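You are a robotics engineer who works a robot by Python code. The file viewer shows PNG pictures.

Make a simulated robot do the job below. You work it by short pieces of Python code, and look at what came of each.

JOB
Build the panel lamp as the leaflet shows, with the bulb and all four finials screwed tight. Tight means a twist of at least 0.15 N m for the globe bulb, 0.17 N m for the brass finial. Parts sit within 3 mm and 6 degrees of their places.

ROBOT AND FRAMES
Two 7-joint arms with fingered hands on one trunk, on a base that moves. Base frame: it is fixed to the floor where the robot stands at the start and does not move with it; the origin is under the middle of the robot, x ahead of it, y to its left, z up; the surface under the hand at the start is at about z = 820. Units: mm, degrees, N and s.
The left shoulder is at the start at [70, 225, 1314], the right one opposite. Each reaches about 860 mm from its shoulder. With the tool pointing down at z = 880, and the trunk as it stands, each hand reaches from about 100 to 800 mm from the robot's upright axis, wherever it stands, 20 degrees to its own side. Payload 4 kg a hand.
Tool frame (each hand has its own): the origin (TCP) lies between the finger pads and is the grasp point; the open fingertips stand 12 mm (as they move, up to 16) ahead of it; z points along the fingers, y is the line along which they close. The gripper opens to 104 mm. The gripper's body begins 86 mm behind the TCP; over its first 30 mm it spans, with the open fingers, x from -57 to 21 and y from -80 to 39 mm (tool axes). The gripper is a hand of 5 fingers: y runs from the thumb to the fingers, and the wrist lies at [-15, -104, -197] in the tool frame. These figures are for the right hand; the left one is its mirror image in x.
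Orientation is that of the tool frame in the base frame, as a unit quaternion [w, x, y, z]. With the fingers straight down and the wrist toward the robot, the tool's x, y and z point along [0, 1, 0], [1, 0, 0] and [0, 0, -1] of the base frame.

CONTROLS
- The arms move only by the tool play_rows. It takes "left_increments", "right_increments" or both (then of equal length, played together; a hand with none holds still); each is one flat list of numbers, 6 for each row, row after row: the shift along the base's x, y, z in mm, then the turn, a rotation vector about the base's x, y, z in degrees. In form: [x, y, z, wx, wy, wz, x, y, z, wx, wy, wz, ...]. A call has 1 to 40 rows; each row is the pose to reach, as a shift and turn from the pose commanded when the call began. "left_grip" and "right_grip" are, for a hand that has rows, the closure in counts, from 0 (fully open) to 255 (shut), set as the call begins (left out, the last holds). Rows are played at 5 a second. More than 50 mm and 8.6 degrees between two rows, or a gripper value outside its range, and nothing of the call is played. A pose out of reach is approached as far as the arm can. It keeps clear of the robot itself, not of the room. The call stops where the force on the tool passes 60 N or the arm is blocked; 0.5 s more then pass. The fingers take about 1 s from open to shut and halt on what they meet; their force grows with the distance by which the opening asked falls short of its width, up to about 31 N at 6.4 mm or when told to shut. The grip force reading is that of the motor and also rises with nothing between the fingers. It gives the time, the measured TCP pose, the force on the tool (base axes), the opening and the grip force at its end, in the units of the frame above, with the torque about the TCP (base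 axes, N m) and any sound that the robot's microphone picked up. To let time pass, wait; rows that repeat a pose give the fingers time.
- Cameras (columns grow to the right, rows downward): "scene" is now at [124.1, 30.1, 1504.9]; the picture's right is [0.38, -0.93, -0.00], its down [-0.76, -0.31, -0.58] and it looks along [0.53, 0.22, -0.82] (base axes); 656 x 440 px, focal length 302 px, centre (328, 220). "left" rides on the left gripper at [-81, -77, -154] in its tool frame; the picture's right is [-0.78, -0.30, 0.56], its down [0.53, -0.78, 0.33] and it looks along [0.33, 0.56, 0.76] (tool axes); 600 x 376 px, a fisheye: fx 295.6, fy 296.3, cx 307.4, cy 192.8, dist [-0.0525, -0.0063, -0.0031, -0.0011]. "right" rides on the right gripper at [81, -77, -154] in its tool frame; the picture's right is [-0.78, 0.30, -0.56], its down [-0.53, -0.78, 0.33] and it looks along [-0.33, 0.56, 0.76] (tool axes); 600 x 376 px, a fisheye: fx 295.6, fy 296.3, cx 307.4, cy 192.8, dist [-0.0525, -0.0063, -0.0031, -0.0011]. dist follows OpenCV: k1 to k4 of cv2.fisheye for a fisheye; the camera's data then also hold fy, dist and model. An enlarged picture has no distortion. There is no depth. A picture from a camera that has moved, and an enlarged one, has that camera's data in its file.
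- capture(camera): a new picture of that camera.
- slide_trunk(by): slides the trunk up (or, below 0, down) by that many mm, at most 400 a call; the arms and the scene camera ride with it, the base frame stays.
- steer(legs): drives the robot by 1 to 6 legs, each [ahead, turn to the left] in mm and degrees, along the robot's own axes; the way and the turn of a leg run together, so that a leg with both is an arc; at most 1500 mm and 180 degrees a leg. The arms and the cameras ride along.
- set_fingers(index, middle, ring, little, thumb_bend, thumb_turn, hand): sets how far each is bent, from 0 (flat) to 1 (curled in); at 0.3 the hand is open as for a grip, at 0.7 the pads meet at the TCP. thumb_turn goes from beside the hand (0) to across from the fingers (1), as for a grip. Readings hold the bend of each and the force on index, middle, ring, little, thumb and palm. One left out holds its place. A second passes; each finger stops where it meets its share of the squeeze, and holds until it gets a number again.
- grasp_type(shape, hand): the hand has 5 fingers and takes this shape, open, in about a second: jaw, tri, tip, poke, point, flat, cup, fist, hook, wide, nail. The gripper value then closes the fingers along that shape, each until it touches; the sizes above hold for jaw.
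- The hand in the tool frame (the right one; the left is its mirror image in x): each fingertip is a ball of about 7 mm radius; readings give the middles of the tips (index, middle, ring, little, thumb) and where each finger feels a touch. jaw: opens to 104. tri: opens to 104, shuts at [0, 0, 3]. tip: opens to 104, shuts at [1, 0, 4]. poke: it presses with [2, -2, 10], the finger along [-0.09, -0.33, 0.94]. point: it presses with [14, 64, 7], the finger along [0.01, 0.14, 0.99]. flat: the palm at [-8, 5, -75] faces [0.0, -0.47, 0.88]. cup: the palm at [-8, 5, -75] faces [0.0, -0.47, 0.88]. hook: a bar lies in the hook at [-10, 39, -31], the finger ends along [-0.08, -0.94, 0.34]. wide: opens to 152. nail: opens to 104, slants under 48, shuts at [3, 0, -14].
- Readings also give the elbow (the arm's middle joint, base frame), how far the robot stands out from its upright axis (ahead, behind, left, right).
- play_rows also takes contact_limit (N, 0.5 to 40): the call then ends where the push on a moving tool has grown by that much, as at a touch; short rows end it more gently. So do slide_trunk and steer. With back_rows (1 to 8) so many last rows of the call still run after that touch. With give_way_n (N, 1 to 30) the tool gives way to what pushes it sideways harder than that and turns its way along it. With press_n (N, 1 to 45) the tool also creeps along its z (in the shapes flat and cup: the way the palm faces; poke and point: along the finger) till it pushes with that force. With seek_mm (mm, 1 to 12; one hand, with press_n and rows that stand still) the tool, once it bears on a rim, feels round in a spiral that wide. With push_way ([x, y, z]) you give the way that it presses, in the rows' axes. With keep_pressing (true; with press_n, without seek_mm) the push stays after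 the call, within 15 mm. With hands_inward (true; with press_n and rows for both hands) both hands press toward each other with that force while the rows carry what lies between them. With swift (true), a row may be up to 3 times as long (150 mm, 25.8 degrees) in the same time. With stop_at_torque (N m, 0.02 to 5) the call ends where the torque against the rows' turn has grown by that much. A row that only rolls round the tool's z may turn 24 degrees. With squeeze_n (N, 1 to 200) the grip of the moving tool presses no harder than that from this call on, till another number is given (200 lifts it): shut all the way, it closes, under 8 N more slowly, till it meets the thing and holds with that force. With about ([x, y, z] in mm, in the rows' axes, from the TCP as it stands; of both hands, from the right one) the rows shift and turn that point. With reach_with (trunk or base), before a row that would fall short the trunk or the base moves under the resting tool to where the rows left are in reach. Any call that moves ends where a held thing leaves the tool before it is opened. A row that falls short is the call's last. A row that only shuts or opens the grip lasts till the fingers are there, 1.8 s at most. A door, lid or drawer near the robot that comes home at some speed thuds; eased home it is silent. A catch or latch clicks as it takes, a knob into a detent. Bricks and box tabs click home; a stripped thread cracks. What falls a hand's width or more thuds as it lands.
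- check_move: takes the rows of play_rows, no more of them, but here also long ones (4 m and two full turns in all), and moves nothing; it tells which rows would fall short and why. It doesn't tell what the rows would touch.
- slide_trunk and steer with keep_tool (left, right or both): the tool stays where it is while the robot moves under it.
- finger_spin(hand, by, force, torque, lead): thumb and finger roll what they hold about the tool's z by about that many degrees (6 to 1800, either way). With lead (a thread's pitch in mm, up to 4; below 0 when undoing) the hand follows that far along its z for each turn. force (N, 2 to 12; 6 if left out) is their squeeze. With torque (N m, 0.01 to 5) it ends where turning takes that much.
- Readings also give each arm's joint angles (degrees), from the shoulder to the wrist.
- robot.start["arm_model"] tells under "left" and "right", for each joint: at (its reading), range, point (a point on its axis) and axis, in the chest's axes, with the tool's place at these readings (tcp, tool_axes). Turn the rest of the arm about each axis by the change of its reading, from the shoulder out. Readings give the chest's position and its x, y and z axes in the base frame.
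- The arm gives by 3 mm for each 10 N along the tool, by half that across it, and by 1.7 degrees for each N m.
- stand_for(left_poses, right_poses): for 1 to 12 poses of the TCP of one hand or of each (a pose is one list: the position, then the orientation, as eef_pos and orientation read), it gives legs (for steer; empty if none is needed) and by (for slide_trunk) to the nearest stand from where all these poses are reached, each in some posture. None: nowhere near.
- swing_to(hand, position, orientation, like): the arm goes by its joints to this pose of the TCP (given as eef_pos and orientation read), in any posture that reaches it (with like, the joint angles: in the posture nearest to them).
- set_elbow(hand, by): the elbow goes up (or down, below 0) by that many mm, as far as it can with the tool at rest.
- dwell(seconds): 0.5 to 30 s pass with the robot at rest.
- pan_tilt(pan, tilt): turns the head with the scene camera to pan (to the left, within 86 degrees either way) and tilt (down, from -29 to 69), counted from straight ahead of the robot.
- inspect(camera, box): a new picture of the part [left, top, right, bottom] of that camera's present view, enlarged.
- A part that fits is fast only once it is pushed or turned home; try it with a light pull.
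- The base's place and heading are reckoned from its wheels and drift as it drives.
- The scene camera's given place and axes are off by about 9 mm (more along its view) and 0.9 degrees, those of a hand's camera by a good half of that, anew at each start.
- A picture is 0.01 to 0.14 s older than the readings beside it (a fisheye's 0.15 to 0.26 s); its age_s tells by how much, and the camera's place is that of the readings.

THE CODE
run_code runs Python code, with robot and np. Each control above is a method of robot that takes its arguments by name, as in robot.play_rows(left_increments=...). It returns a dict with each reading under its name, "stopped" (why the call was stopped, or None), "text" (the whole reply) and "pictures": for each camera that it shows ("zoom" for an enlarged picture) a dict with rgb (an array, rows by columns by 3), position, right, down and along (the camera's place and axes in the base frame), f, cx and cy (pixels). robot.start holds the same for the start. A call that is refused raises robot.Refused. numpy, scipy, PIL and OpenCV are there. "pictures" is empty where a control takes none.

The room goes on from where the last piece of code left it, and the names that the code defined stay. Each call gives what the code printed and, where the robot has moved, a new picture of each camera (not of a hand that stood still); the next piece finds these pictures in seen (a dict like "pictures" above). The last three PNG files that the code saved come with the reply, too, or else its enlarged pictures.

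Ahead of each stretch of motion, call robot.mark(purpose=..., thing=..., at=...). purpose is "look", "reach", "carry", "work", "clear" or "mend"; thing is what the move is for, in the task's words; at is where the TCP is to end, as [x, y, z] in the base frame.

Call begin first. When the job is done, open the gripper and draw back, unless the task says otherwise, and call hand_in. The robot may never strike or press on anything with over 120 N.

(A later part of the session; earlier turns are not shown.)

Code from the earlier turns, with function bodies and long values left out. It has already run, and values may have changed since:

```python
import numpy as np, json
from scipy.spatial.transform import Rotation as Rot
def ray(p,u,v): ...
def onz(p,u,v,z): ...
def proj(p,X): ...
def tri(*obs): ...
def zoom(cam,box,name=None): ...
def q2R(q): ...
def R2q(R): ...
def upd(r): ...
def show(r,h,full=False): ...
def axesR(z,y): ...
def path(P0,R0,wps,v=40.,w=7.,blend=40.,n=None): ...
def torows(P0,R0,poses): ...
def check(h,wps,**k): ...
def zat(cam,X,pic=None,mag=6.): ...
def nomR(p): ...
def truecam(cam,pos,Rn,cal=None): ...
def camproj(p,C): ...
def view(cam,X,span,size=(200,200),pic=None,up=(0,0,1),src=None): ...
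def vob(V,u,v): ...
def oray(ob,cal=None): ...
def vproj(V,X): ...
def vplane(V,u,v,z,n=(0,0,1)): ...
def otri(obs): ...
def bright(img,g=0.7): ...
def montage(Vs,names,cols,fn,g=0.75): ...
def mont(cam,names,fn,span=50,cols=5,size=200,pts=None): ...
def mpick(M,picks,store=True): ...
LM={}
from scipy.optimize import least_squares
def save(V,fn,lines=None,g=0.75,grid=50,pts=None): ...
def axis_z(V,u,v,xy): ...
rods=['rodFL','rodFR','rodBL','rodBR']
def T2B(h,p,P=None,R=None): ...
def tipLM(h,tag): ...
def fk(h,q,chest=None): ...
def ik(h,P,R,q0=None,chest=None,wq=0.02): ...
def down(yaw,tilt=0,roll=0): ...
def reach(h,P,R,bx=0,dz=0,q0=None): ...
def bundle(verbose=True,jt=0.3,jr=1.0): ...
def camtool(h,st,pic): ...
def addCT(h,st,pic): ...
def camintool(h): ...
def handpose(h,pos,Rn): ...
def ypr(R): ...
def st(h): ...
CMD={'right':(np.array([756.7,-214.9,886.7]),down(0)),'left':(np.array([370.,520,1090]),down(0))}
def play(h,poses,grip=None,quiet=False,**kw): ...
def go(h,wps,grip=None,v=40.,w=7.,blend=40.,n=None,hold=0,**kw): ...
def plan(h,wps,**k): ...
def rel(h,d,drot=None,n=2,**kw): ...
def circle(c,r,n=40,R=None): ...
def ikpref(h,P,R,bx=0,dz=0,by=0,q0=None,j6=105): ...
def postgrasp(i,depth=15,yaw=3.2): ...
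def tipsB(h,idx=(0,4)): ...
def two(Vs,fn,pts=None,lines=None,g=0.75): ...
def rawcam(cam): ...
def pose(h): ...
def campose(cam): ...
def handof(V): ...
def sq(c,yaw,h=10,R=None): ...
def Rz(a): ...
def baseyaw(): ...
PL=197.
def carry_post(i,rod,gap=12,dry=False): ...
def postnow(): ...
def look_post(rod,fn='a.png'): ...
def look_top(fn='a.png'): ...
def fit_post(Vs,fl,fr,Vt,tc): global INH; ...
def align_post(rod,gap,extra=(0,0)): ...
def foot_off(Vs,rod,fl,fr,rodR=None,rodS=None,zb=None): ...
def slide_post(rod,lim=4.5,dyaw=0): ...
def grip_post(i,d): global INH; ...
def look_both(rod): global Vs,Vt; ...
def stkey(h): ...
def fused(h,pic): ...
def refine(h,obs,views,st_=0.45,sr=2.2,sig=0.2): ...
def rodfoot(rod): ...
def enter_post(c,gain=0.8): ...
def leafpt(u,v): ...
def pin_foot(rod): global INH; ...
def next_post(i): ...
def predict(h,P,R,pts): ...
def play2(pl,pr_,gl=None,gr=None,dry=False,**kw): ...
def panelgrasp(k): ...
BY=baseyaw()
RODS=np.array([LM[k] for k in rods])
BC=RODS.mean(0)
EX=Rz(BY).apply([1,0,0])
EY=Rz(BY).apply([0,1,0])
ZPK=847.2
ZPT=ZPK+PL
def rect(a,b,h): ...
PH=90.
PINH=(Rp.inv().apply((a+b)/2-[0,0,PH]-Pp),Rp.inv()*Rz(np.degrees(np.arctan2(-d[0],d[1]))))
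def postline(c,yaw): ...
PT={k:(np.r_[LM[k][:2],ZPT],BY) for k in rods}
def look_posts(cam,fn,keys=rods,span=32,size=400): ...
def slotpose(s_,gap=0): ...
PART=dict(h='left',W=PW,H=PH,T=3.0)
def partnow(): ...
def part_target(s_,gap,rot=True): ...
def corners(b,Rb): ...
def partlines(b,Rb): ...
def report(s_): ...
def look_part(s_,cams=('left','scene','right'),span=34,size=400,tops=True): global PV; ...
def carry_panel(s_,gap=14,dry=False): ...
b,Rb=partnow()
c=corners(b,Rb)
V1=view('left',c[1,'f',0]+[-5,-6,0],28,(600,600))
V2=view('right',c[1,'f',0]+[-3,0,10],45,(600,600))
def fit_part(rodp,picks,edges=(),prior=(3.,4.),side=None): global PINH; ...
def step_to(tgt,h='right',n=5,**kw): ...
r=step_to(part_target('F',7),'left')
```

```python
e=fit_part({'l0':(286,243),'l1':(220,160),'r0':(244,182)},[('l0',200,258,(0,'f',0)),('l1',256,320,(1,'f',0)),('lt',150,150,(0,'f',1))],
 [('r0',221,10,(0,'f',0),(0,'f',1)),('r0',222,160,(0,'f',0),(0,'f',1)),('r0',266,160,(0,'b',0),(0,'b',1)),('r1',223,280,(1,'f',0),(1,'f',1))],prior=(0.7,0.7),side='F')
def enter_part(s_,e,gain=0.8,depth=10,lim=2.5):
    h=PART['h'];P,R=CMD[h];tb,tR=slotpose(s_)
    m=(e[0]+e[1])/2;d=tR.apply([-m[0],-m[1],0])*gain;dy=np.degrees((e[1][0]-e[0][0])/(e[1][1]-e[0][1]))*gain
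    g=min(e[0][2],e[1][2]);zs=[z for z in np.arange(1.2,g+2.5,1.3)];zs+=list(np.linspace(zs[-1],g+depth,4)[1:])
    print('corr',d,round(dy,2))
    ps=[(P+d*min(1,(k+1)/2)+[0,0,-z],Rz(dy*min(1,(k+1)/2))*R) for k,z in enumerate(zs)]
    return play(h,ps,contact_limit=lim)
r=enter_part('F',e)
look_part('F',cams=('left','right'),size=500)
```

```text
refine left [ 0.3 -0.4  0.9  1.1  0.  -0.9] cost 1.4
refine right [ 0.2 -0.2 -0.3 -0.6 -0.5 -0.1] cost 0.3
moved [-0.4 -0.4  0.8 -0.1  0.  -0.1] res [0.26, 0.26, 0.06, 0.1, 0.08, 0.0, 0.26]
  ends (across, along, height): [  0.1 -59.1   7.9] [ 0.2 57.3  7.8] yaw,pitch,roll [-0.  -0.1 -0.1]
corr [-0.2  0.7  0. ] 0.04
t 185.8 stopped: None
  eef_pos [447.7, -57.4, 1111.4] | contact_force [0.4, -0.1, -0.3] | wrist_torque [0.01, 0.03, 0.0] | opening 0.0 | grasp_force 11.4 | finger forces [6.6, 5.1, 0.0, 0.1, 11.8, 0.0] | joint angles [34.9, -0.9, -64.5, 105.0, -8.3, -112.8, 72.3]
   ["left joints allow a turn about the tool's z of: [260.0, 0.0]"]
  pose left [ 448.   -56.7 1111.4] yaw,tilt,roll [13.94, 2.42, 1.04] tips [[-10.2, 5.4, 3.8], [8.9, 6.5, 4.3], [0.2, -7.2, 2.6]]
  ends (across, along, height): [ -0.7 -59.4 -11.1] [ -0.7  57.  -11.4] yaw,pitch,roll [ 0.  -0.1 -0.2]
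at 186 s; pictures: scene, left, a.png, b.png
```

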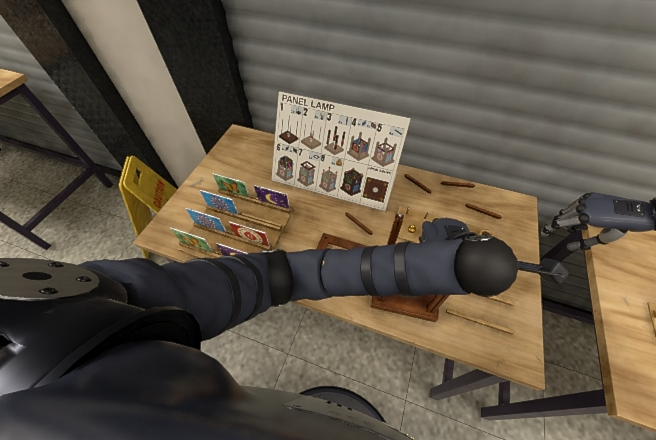

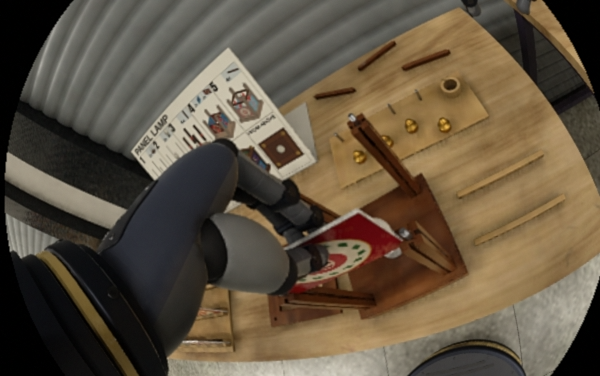

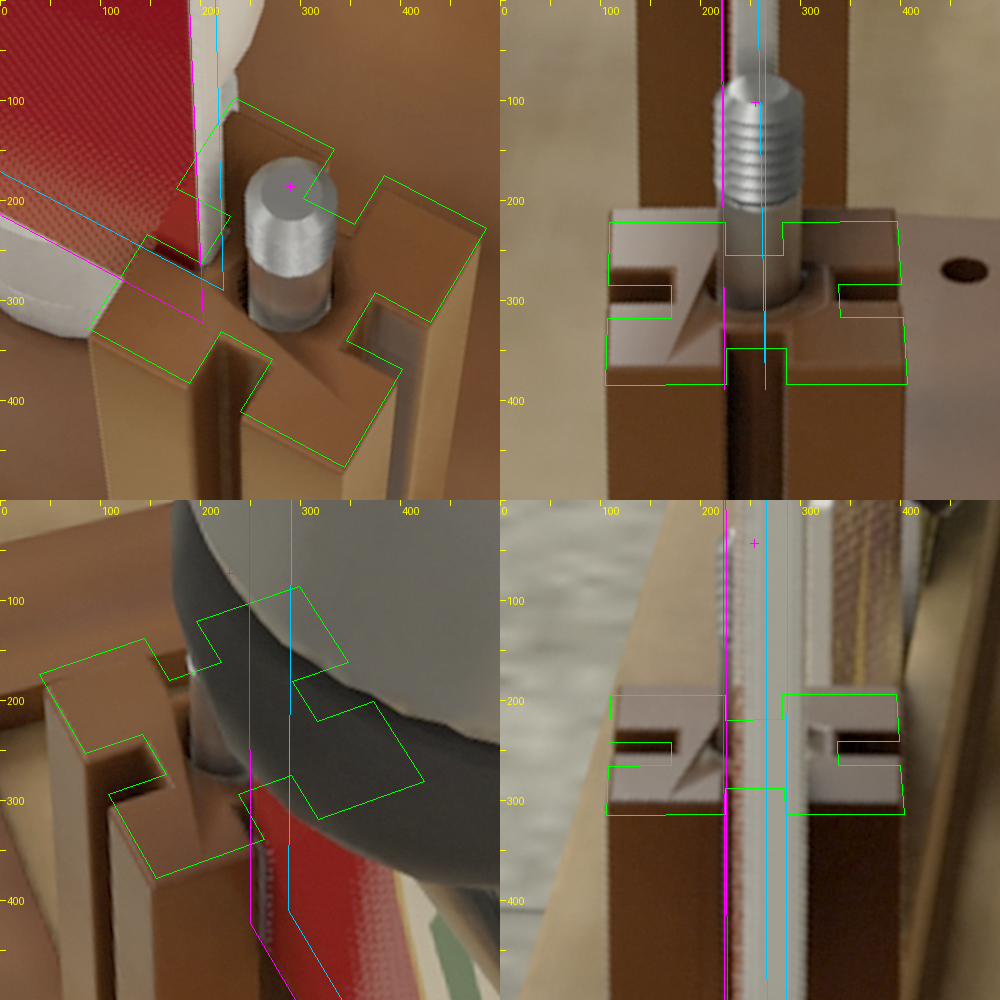

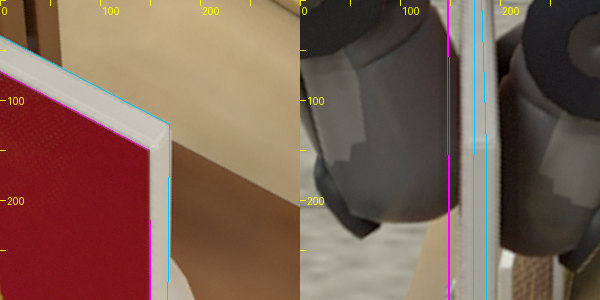

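```python
ZB=852.2
def slide_part(s_,zend,lim=5,d=(0,0,0)):
    h=PART['h'];P,R=CMD[h];b,Rb=partnow();D=b[2]-zend+3;n=max(3,int(D/14))
    zs=list(np.linspace(0,D-11,n)[1:])+list(np.linspace(D-11,D,6)[1:])
    ps=[(P+np.array(d)*min(1,z/40)+[0,0,-z],R) for z in zs]
    r=play(h,ps,contact_limit=lim);b,Rb=partnow();print('bottom z',b[2].round(1),'wanted',zend);report(s_)
    c=corners(b,Rb);mid=(c[0,'f',0]+c[1,'f',1])/2
    Vs=[view(cam,mid,190,(500,500)) for cam in ('left','scene','right')];two(Vs,'a.png',lines=partlines(b,Rb));return r
r=slide_part('F',ZB,d=EY*0.6)
```

```text
t 194.1 stopped: None
  eef_pos [449.1, -54.9, 930.3] | contact_force [-0.5, 0.2, 2.0] | wrist_torque [0.05, 0.01, 0.03] | opening 0.0 | grasp_force 11.9 | finger forces [7.0, 5.0, 0.0, 0.1, 11.9, 0.0] | joint angles [25.9, 1.6, -72.1, 81.4, -14.4, -85.6, 85.3]
   ["left joints allow a turn about the tool's z of: [100.0, -20.0]"]
  pose left [448.6 -55.  929.9] yaw,tilt,roll [13.98, 2.53, 1.09] tips [[-8.5, 4.9, 4.4], [9.3, 7.2, 4.3], [0.2, -7.2, 2.6]]
bottom z 851.4 wanted 852.2
  ends (across, along, height): [   0.5  -57.8 -192.7] [   0.3   58.6 -192.9] yaw,pitch,roll [ 0.1 -0.2 -0.1]
at 194 s; pictures: scene, left, a.png
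```

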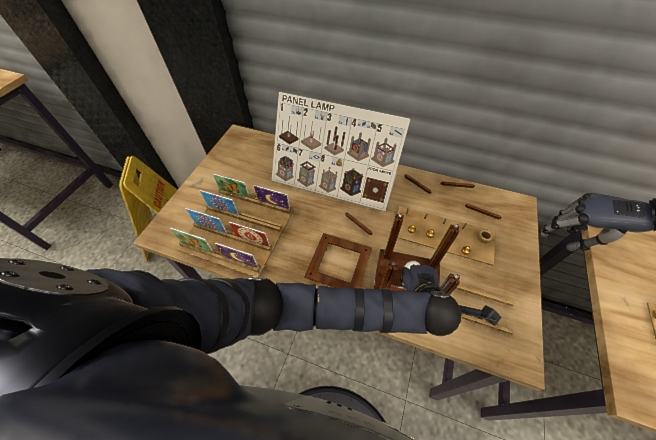

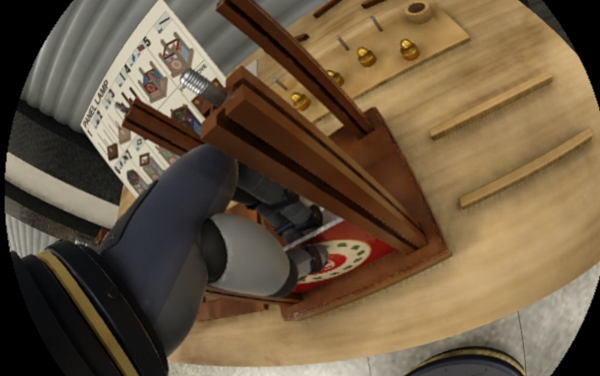

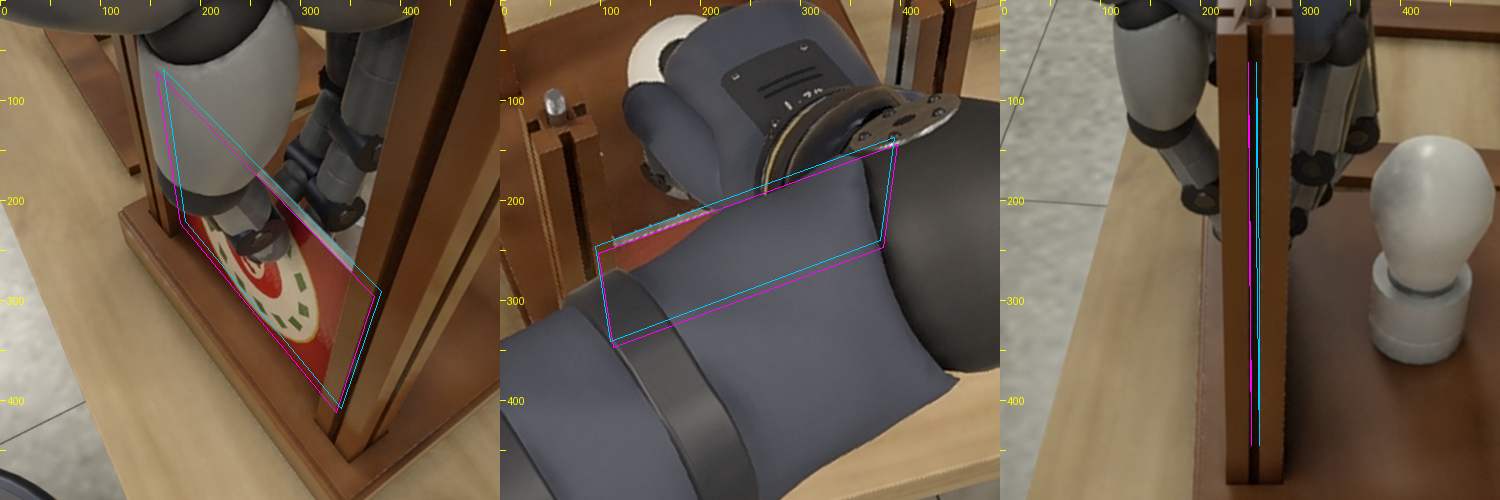

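```python
def next_panel(k,name,zup=1092,grip=190,dry=False):
    P,R=CMD['left'];Pg,Rg=panelgrasp(k);y0=ypr(R)[0];y1=ypr(Rg)[0]
    wp=[(np.r_[P[:2],max(zup,P[2]+30)],R),(np.array([P[0]*0.7+Pg[0]*0.3,170,max(zup,P[2]+30)+3]),down(y0*0.65+y1*0.35)),(Pg+[-3,-12,85],Rg),(Pg+[0,0,40],Rg),(Pg,Rg)]
    ps=[(P,R)]*2+path(P,R,wp,v=36,w=7.5,blend=16)
    c=robot.check_move(left_increments=torows(P,R,ps))['text'];print(len(ps),c.split('\n')[0])
    if dry or 'every row is in reach' not in c: print(c);return
    robot.mark(purpose='reach',thing=name,at=Pg.tolist());PART.update(name=name,key=k)
    r=play('left',ps,grip=grip)
    Vs=[view('left',Pg+[0,-15,-20],120,(600,600),up=(1,0,0)),view('scene',Pg-[0,0,30],170,(600,600))]
    two(Vs,'a.png',pts=tipsB('left',(0,1,4)),lines=[rect(LM[k+'L'],LM[k+'R'],PH)]);print('off',pose('left')[0]-Pg);return r
r=next_panel('b1','blue panel')
```

```text
28 every row is in reach
t 201.2 stopped: None
  eef_pos [451.7, 573.3, 907.2] | contact_force [0.8, 0.4, 0.2] | wrist_torque [0.0, 0.02, 0.03] | opening 26.0 | grasp_force 0.0 | finger forces [0.0, 0.1, 0.0, 0.0, 0.0, 0.0] | joint angles [9.6, 65.4, -42.3, 64.5, 92.8, -15.8, -19.3]
   ["left joints allow a turn about the tool's z of: [0.0, 0.0]"]
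  pose left [451.5 572.9 906.7] yaw,tilt,roll [3.68, 0.25, -0.04] tips [[-10.3, 20.1, 3.5], [9.1, 20.1, 4.1], [-0.7, -20.9, 2.7]]
off [ 0.4 -0.5  0.5]
at 201 s; pictures: scene, left, a.png
```

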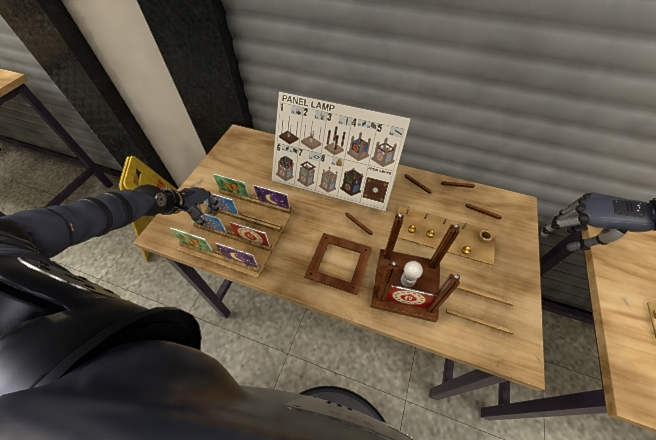

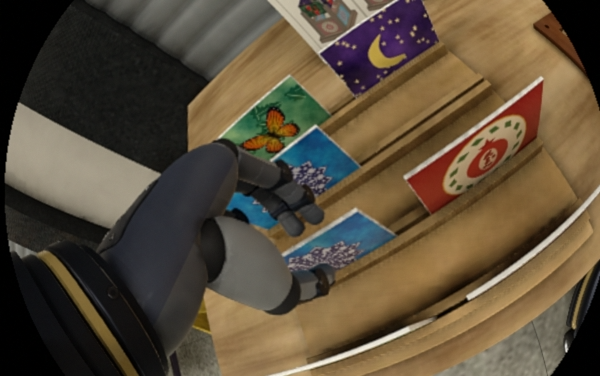

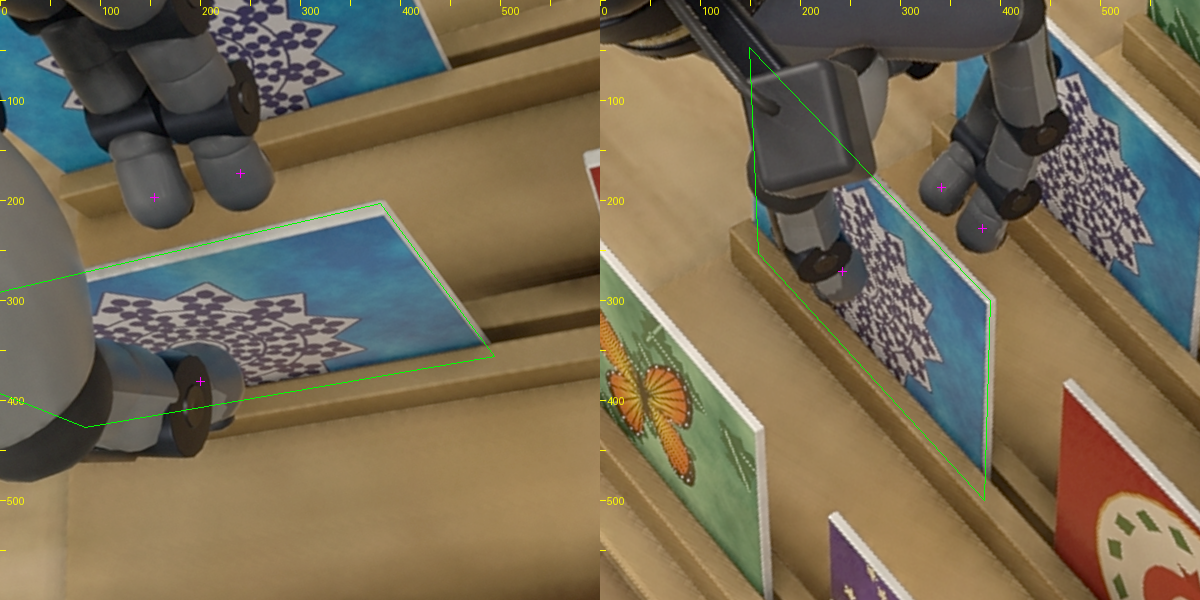

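```python
PINH_F=PINH
def grip_panel(d=(0,0,0)):
    r=rel('left',d,n=2,grip=255,squeeze_n=12);f=r['left_finger forces'];return f[0]>1.5 and f[1]>1.5 and f[4]>7
if grip_panel():
    r=carry_panel('L',gap=16)
    if r: look_part('L')
```

```text
t 203.3 stopped: None
  eef_pos [451.3, 573.4, 907.2] | contact_force [-0.3, -0.1, 0.2] | wrist_torque [-0.02, -0.03, 0.0] | opening 0.0 | grasp_force 12.0 | finger forces [6.9, 4.3, 0.0, 0.1, 10.9, 0.1] | joint angles [9.5, 65.5, -42.4, 64.7, 92.5, -15.6, -18.9]
   ["left joints allow a turn about the tool's z of: [0.0, 0.0]"]
  pose left [451.  573.  906.6] yaw,tilt,roll [3.69, 0.23, 0.05] tips [[-8.3, 5.3, 4.0], [8.9, 4.9, 2.9], [-0.3, -7.2, 2.8]]
20 every row is in reach
t 207.8 stopped: None
  eef_pos [483.7, 31.1, 1139.3] | contact_force [0.0, 0.5, -0.1] | wrist_torque [-0.03, -0.02, 0.01] | opening 0.0 | grasp_force 11.3 | finger forces [6.1, 5.0, 0.1, 0.0, 11.0, 0.1] | joint angles [48.4, 32.4, -55.8, 105.1, 69.7, -67.9, -19.8]
   ["left joints allow a turn about the tool's z of: [160.0, -100.0]"]
  pose left [ 484.2   31.7 1139.2] yaw,tilt,roll [-76.24, 2.31, 1.24] tips [[-8.3, 5.3, 4.0], [8.4, 6.4, 2.7], [0.8, -7.7, 3.2]]
  ends (across, along, height): [ -0.8 -58.5  16.6] [-0.5 57.9 16.6] yaw,pitch,roll [-0.1  0.1  0. ]
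at 208 s; pictures: scene, left, a.png, b.png
```

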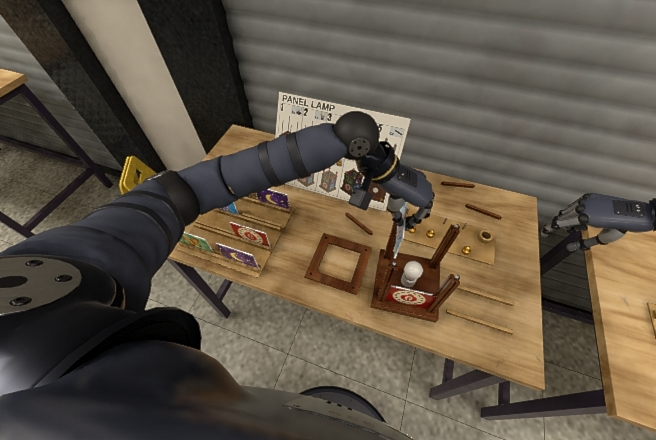

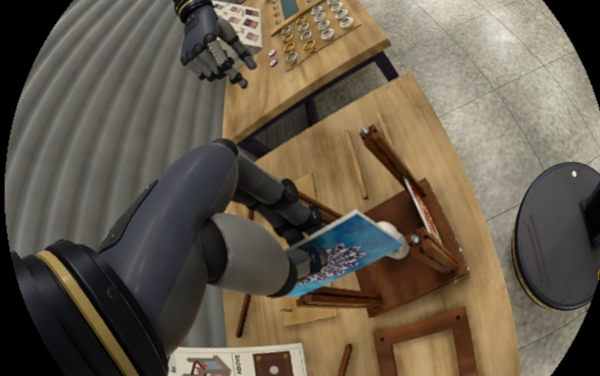

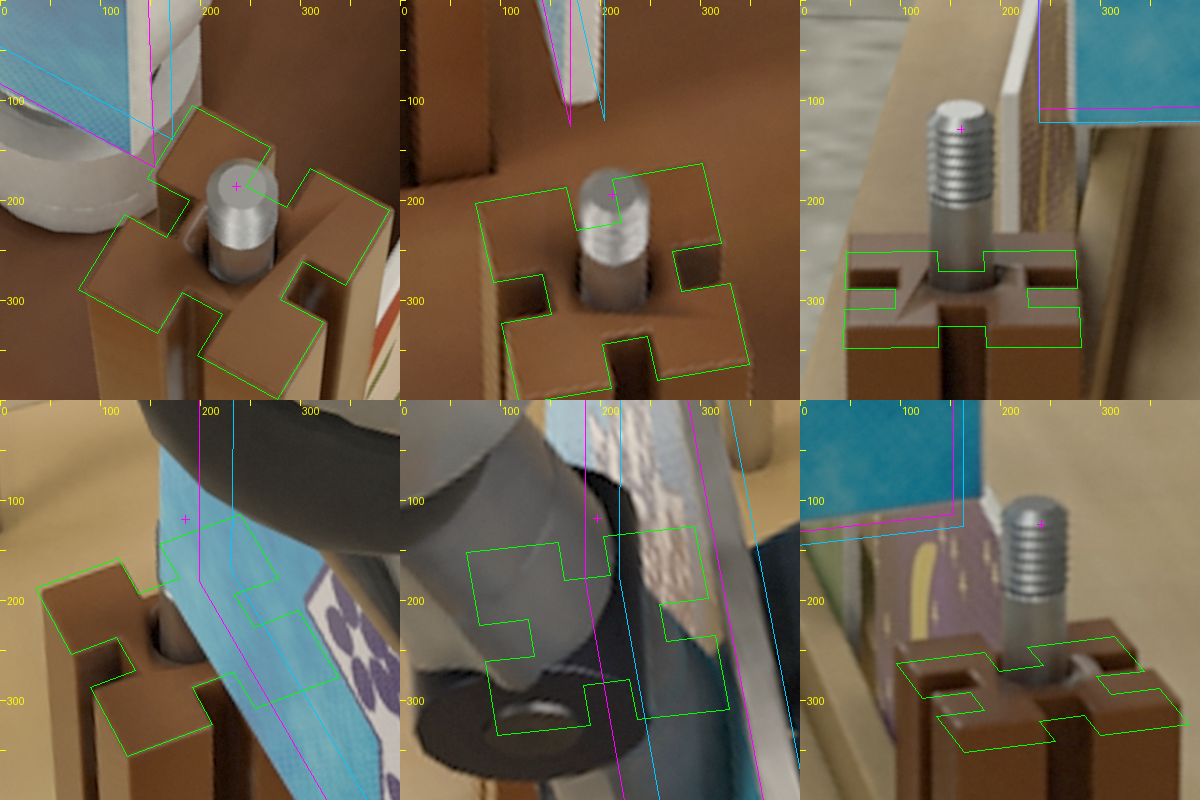

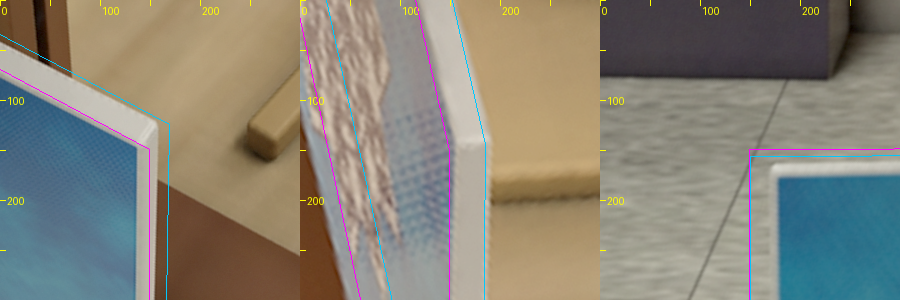

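```python
e=fit_part({'l0':(241,182),'s0':(213,188),'r0':(161,108),'r1':(236,104)},
 [('l0',131,156,(0,'f',0)),('s0',165,106,(0,'f',0)),('s0',197,102,(0,'b',0)),('r0',276,125,(0,'b',0)),('l1',160,193,(1,'f',0)),('r1',181,97,(1,'b',0)),('lt',137,146,(0,'f',1)),('st',154,147,(0,'f',1)),('st',187,142,(0,'b',1)),('rt',178,176,(0,'b',1))],side='L')
b,Rb=partnow();Vback=view('right',b+[0,0,45],150,(600,500));Vfront=view('scene',(LM['b2L']+LM['b2R'])/2-[0,0,40],150,(600,500));Vred=view('left',np.r_[slotpose('F')[0][:2],900],150,(600,500))
r=step_to(part_target('L',7),'left')
if r: look_part('L',size=400,tops=False)
two([Vback,Vfront,Vred],'c.png')
```

```text
refine left [ 0.1  0.4 -0.1  0.4 -0.1 -0.2] cost 0.2
refine right [ 0.2 -1.  -0.7 -2.3 -1.1 -0. ] cost 2.5
scene shift [-0.4  0.1 -0.2]
moved [ 2.1  1.1 -1.5  0.4 -0.5  1.7] res [0.29, 0.7, 0.51, 0.07, 1.62, 0.21, 0.26, 0.2, 0.07, 0.85]
  ends (across, along, height): [ -0.7 -55.4  14.4] [-3.8 60.9 15.6] yaw,pitch,roll [1.5 0.4 0.6]
t 209.0 stopped: None
  eef_pos [482.8, 30.2, 1130.8] | contact_force [0.4, 0.1, 0.2] | wrist_torque [0.01, 0.05, -0.02] | opening 0.0 | grasp_force 12.1 | finger forces [6.1, 4.9, 0.0, 0.0, 10.9, 0.0] | joint angles [47.9, 32.1, -56.0, 103.5, 71.4, -67.5, -22.6]
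   ["left joints allow a turn about the tool's z of: [160.0, -100.0]"]
  pose left [ 482.7   29.5 1131.2] yaw,tilt,roll [-77.99, 2.43, 0.41] tips [[-8.3, 5.3, 4.0], [8.4, 6.4, 2.7], [0.8, -7.7, 3.2]]
  ends (across, along, height): [  0.6 -58.5   7.1] [ 1.1 57.9  6.7] yaw,pitch,roll [-0.2  0.2 -0.2]
at 209 s; pictures: scene, left, a.png, c.png
```

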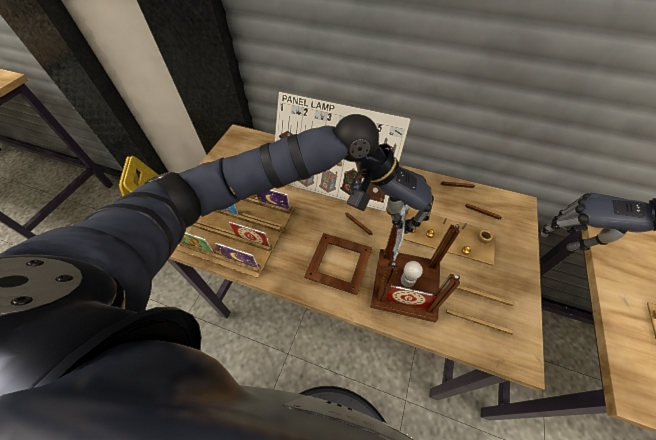

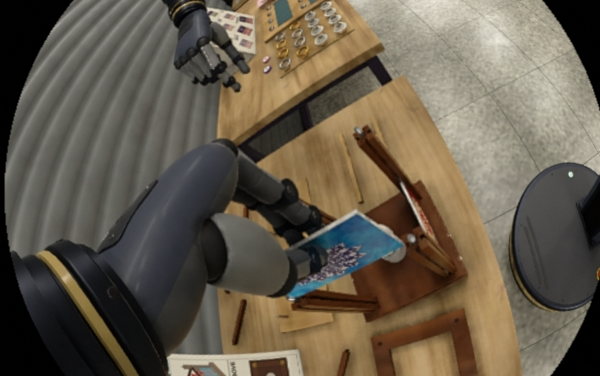

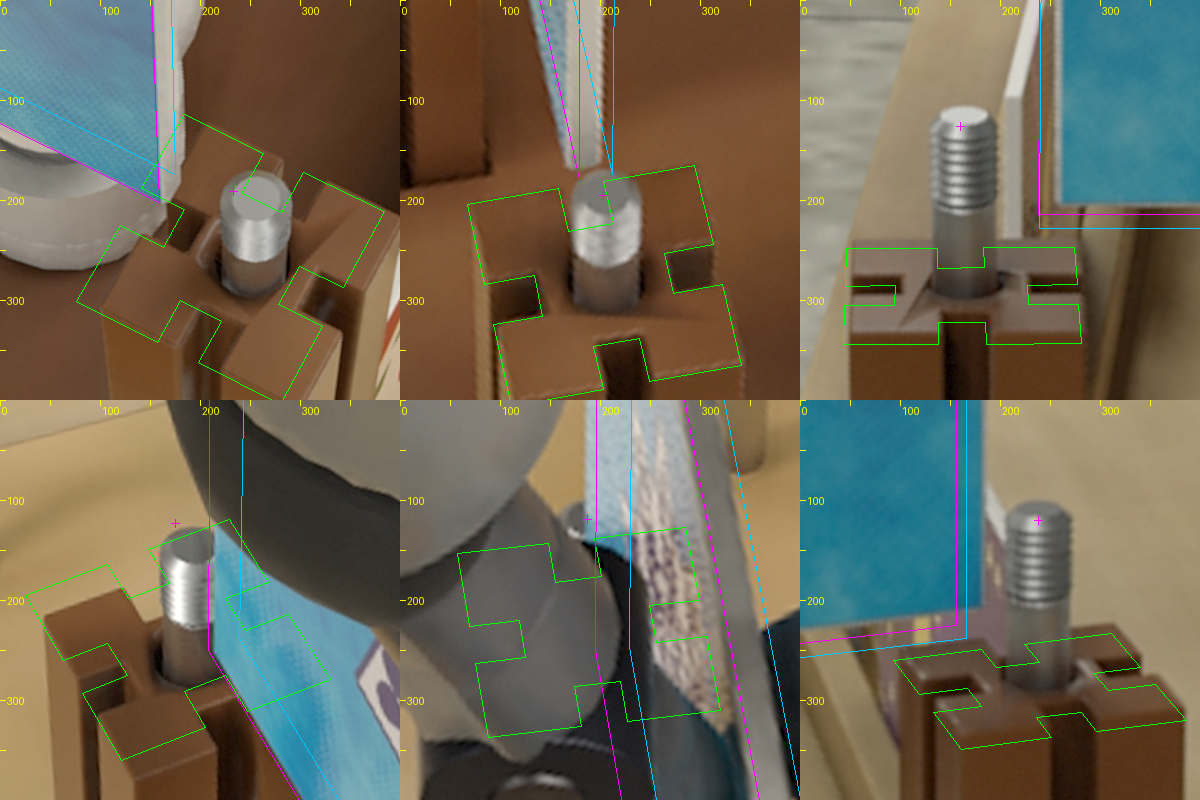

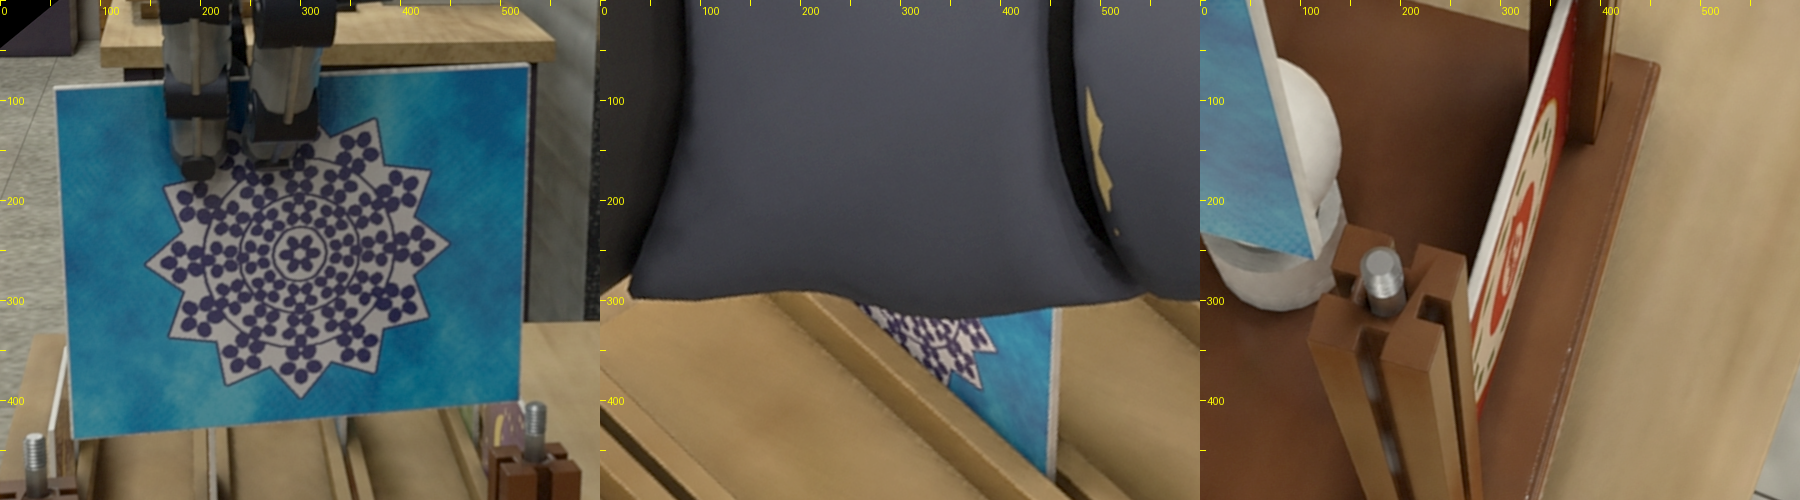

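```python
e=fit_part({'l0':(256,193),'l1':(188,145),'s0':(206,189),'r0':(164,115),'r1':(239,110)},
 [('l0',160,202,(0,'f',0)),('l1',213,251,(1,'f',0)),('s0',167,167,(0,'f',0)),('s0',200,164,(0,'b',0)),('r0',260,204,(0,'b',0)),('r1',183,205,(1,'b',0))],
 [('s1',185,20,(1,'f',0),(1,'f',1)),('s1',185,125,(1,'f',0),(1,'f',1))],prior=(2,0.7),side='L')
```

```text
refine left [ 1.2  0.9  0.9  1.  -3.2 -3.7] cost 6.7
refine right [-0.  -0.5 -0.4 -1.2 -0.6  0.4] cost 0.6
scene shift [-0.5  0.2 -0.3]
moved [-0.4  0.2  0.2 -0.3 -0.2  0. ] res [0.21, 0.32, 0.13, 0.15, 0.09, 0.14, 0.02, 0.05]
  ends (across, along, height): [ -0.1 -57.    8. ] [ 0.7 59.4  8.3] yaw,pitch,roll [-0.4 -0.1  0.2]
at 209 s; pictures: none, as the robot has not moved
```

```python
r=enter_part('L',e,gain=0.9)
look_part('L',size=400,tops=True)
```

```text
corr [-1.1  0.1  0. ] 0.37
t 211.5 stopped: None
  eef_pos [482.2, 29.5, 1112.2] | contact_force [0.9, -0.4, -1.0] | wrist_torque [-0.02, 0.02, -0.04] | opening 0.0 | grasp_force 11.8 | finger forces [6.1, 5.0, 0.1, 0.0, 11.0, 0.0] | joint angles [46.1, 32.1, -56.7, 102.7, 70.0, -65.7, -23.3]
   ["left joints allow a turn about the tool's z of: [160.0, -110.0]"]
  pose left [ 482.3   29.5 1112.4] yaw,tilt,roll [-77.43, 2.37, 0.44] tips [[-8.3, 5.3, 4.0], [8.4, 6.4, 2.7], [0.8, -7.7, 3.2]]
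  ends (across, along, height): [  1.2 -59.  -11.7] [  0.4  57.4 -11.7] yaw,pitch,roll [ 0.4 -0.1 -0. ]
at 212 s; pictures: scene, left, a.png, b.png
```

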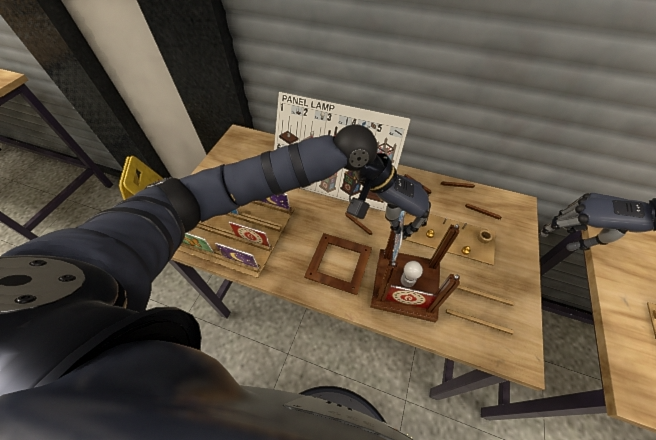

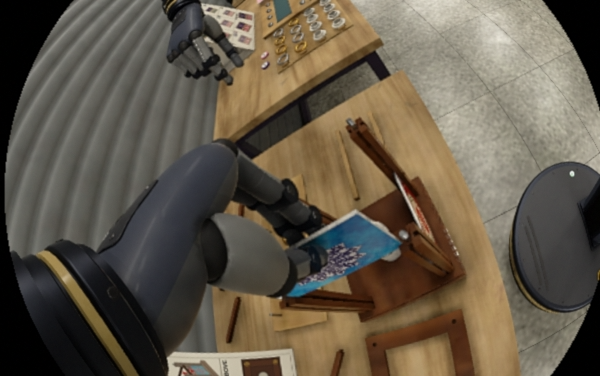

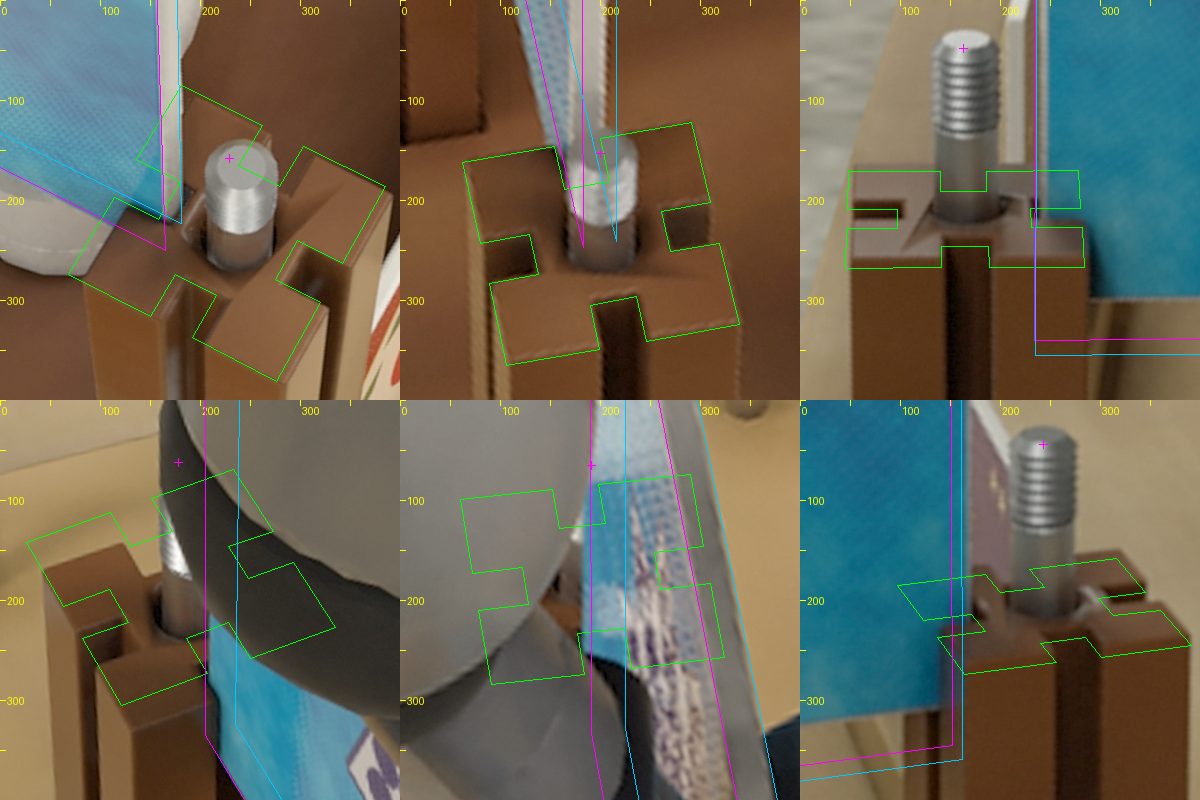

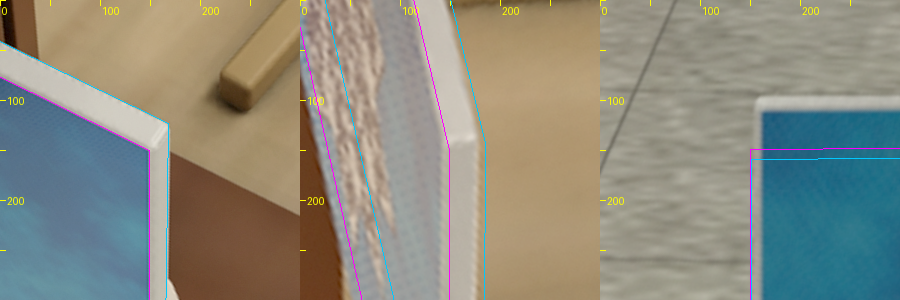

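```python
M16=mont('left',['rodFL','rodFR','fhBR','fhFR','fhFL','ra0R','fin3','ra3R'],'c.png',span=30,cols=4,size=220)
r=slide_part('L',ZB-1.5)
```

```text
t 220.3 stopped: stopped in row 17 (left hand): the force on the tool changed by as much as was asked; the commanded pose now lies on the row's line, as far along as the tool got
  eef_pos [481.8, 29.5, 930.8] | contact_force [-0.3, 0.8, 1.1] | wrist_torque [0.0, -0.02, -0.03] | opening 0.0 | grasp_force 12.1 | finger forces [6.3, 5.1, 0.1, 0.0, 11.6, 0.0] | joint angles [34.0, 25.1, -61.4, 79.3, 68.5, -47.8, -44.2]
   ["left joints allow a turn about the tool's z of: [130.0, -110.0]", "stopped in row 17 (left hand): the force on the tool changed by as much as was asked; the commanded pose now lies on the row's line, as far along as the tool got"]
  pose left [481.4  30.2 930.8] yaw,tilt,roll [-77.37, 2.4, 0.53] tips [[-7.7, 3.5, 3.5], [8.4, 6.4, 2.7], [0.8, -7.7, 3.2]]
bottom z 850.9 wanted 850.7
  ends (across, along, height): [   0.4  -59.6 -193.4] [  -0.5   56.8 -193.2] yaw,pitch,roll [ 0.4 -0.1  0.1]
at 220 s; pictures: scene, left, c.png, a.png
```

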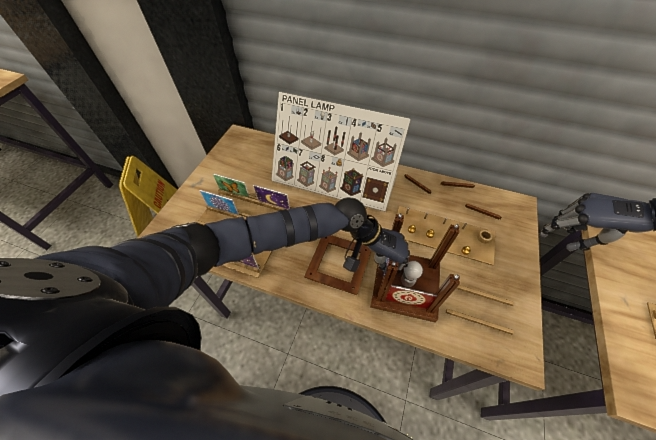

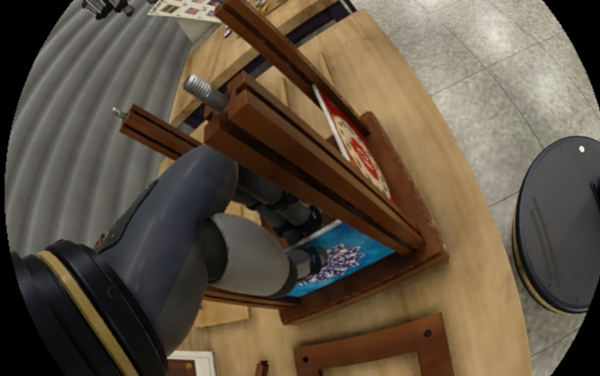

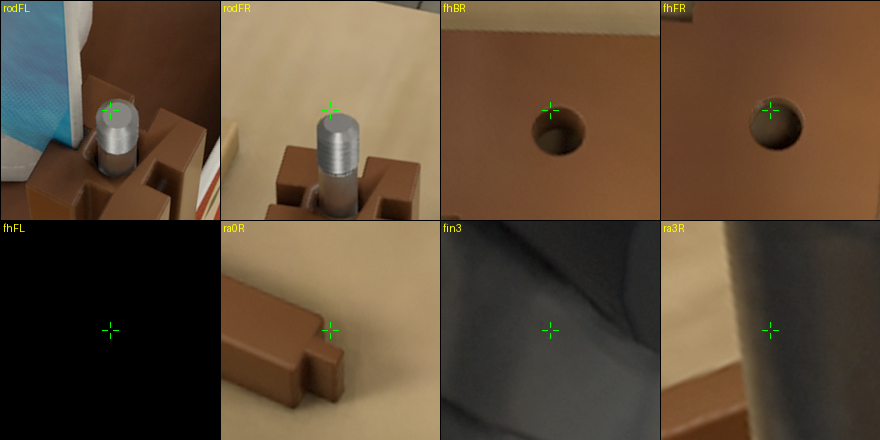

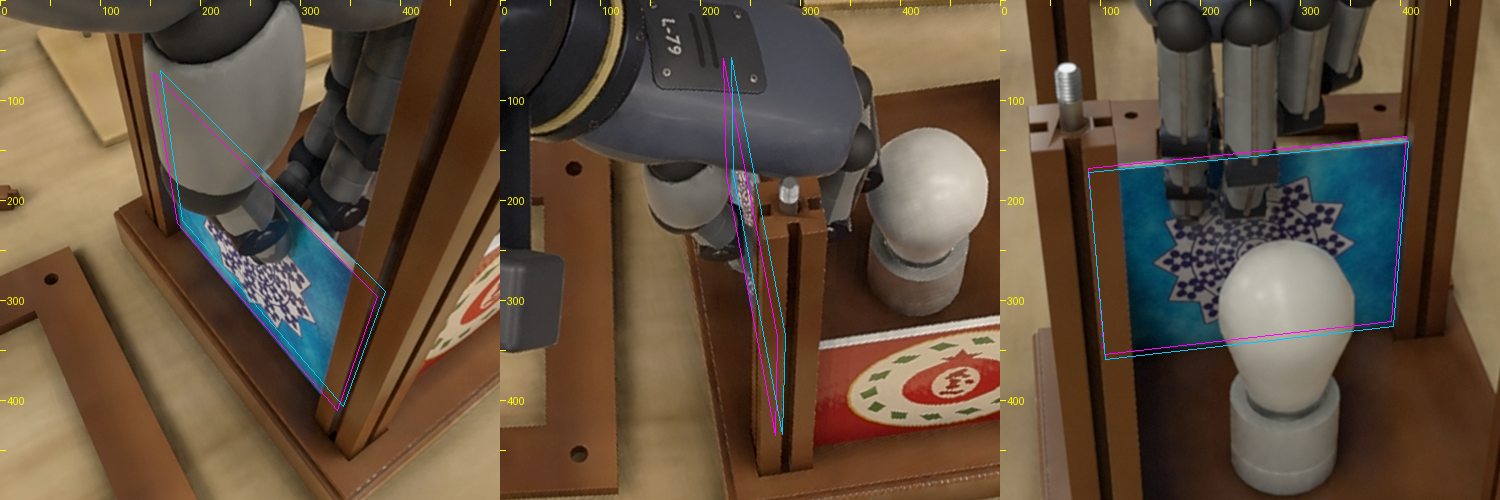

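```python
mpick(M16,dict(rodFL=(117,115),rodFR=(338,123),fhBR=(558,130),fhFR=(776,123),ra0R=(341,351)))
def rederive():
    global BY,RODS,BC,EX,EY,ZPT,ZPK,ZB,PT
    BY=baseyaw();RODS=np.array([LM[k] for k in rods]);BC=RODS.mean(0);EX=Rz(BY).apply([1,0,0]);EY=Rz(BY).apply([0,1,0]);ZPT=BC[2]-15.65;ZPK=ZPT-PL;ZB=ZPT-192
    PT={k:(np.r_[LM[k][:2],ZPT],BY) for k in rods};print(BY,BC)
bundle(('rod',),jt=0.6,jr=1.5);rederive()
r=next_panel('r1','red panel')
```

```text
scene mrad/mm [ -5.1 -15.5  -9.1  -8.2   5.2 -10.3] sd [1.2 1.3 1.1 1.  0.8 0.7]
left mrad/mm [-5.  -1.9 11.1 -1.6 -1.3 -3.7] sd [1.7 1.8 1.3 0.6 0.6 0.7]
right mrad/mm [ 3.1 -5.8  4.1 -8.4 -4.4  0.1] sd [1.1 1.1 1.  0.5 0.5 0.6]
rms 0.22 cost 67.3 [('p0R', 'scene', 0.7), ('T0rmi', 'right', 0.7), ('ra3L', 'scene', 0.6), ('rodFR', 'left', 0.5), ('fhFL', 'right', 0.5), ('T0lth', 'left', 0.5), ('c2fl', 'right', 0.5), ('r1R', 'scene', 0.4)]
  jit left [ 291.2  440.7 1244.1] [-0.  -0.6 -0.2 -1.7 -0.1 -0.6]
  jit left [ 383.8   93.1 1262.2] [ 0.2  0.1  1.   0.3 -1.5  0.7]
  jit left [ 462.5  341.9 1114.2] [ 0.1  0.3 -0.5  0.6  0.5 -0.2]
  jit right [ 375.7 -103.8 1230. ] [-0.4  1.1 -1.1 -1.   0.1  1.1]
  jit right [ 433.8   52.4 1127.3] [ 0.2 -0.3  1.8  0.  -0.4  0.5]
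  jit right [ 508.3 -385.8 1232.9] [ 0.5 -0.1 -0.9  1.8  0.7 -0.6]
  jit right [ 679.3 -136.9 1097.5] [ 0.9 -0.1  2.4  0.3  0.4 -0.8]
  jit right [ 689.9 -131.7 1184.4] [-0.2  0.5 -0.6  0.5  1.4  0.4]
  jit scene [ 123.8   30.  1503.9] [ 0.  -0.1  0.   0.   0.   0.1]
  jit scene [ 123.9   30.1 1631. ] [-0.5  0.2 -0.3  0.  -0.7 -0.1]
  jit scene [ 123.9   30.2 1505.6] [ 0.3 -0.1  0.6  0.2  0.9  0.1]
  jit scene [ 124.    30.3 1505.6] [-0.   0.  -0.2 -0.1 -0.   0.3]
rodBL [ 563.5   44.4 1059.7] [0.4 0.4 0.6]
rodBR [ 584.7  -83.8 1059.7] [0.4 0.4 0.5]
rodFL [ 435.    23.3 1059.8] [0.4 0.4 0.6]
rodFR [ 456.3 -105.1 1059.8] [0.4 0.4 0.6]
9.376889745938453 [ 509.9  -30.3 1059.8]
22 every row is in reach
t 226.2 stopped: None
  eef_pos [458.4, 421.5, 905.9] | contact_force [-0.9, -0.4, -0.1] | wrist_torque [0.0, -0.02, 0.01] | opening 26.4 | grasp_force 0.0 | finger forces [0.0, 0.1, 0.1, 0.0, 0.0, 0.1] | joint angles [2.2, 58.1, -34.6, 87.9, 29.1, -29.2, 39.6]
   ["left joints allow a turn about the tool's z of: [10.0, -190.0]"]
  pose left [459.1 422.4 905.3] yaw,tilt,roll [3.0, -0.04, -0.29] tips [[-8.7, 20.2, 4.0], [9.0, 20.4, 3.8], [-0.5, -21.9, 2.1]]
off [ 0.1 -1.4 -1.1]
at 226 s; pictures: scene, left, a.png
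```

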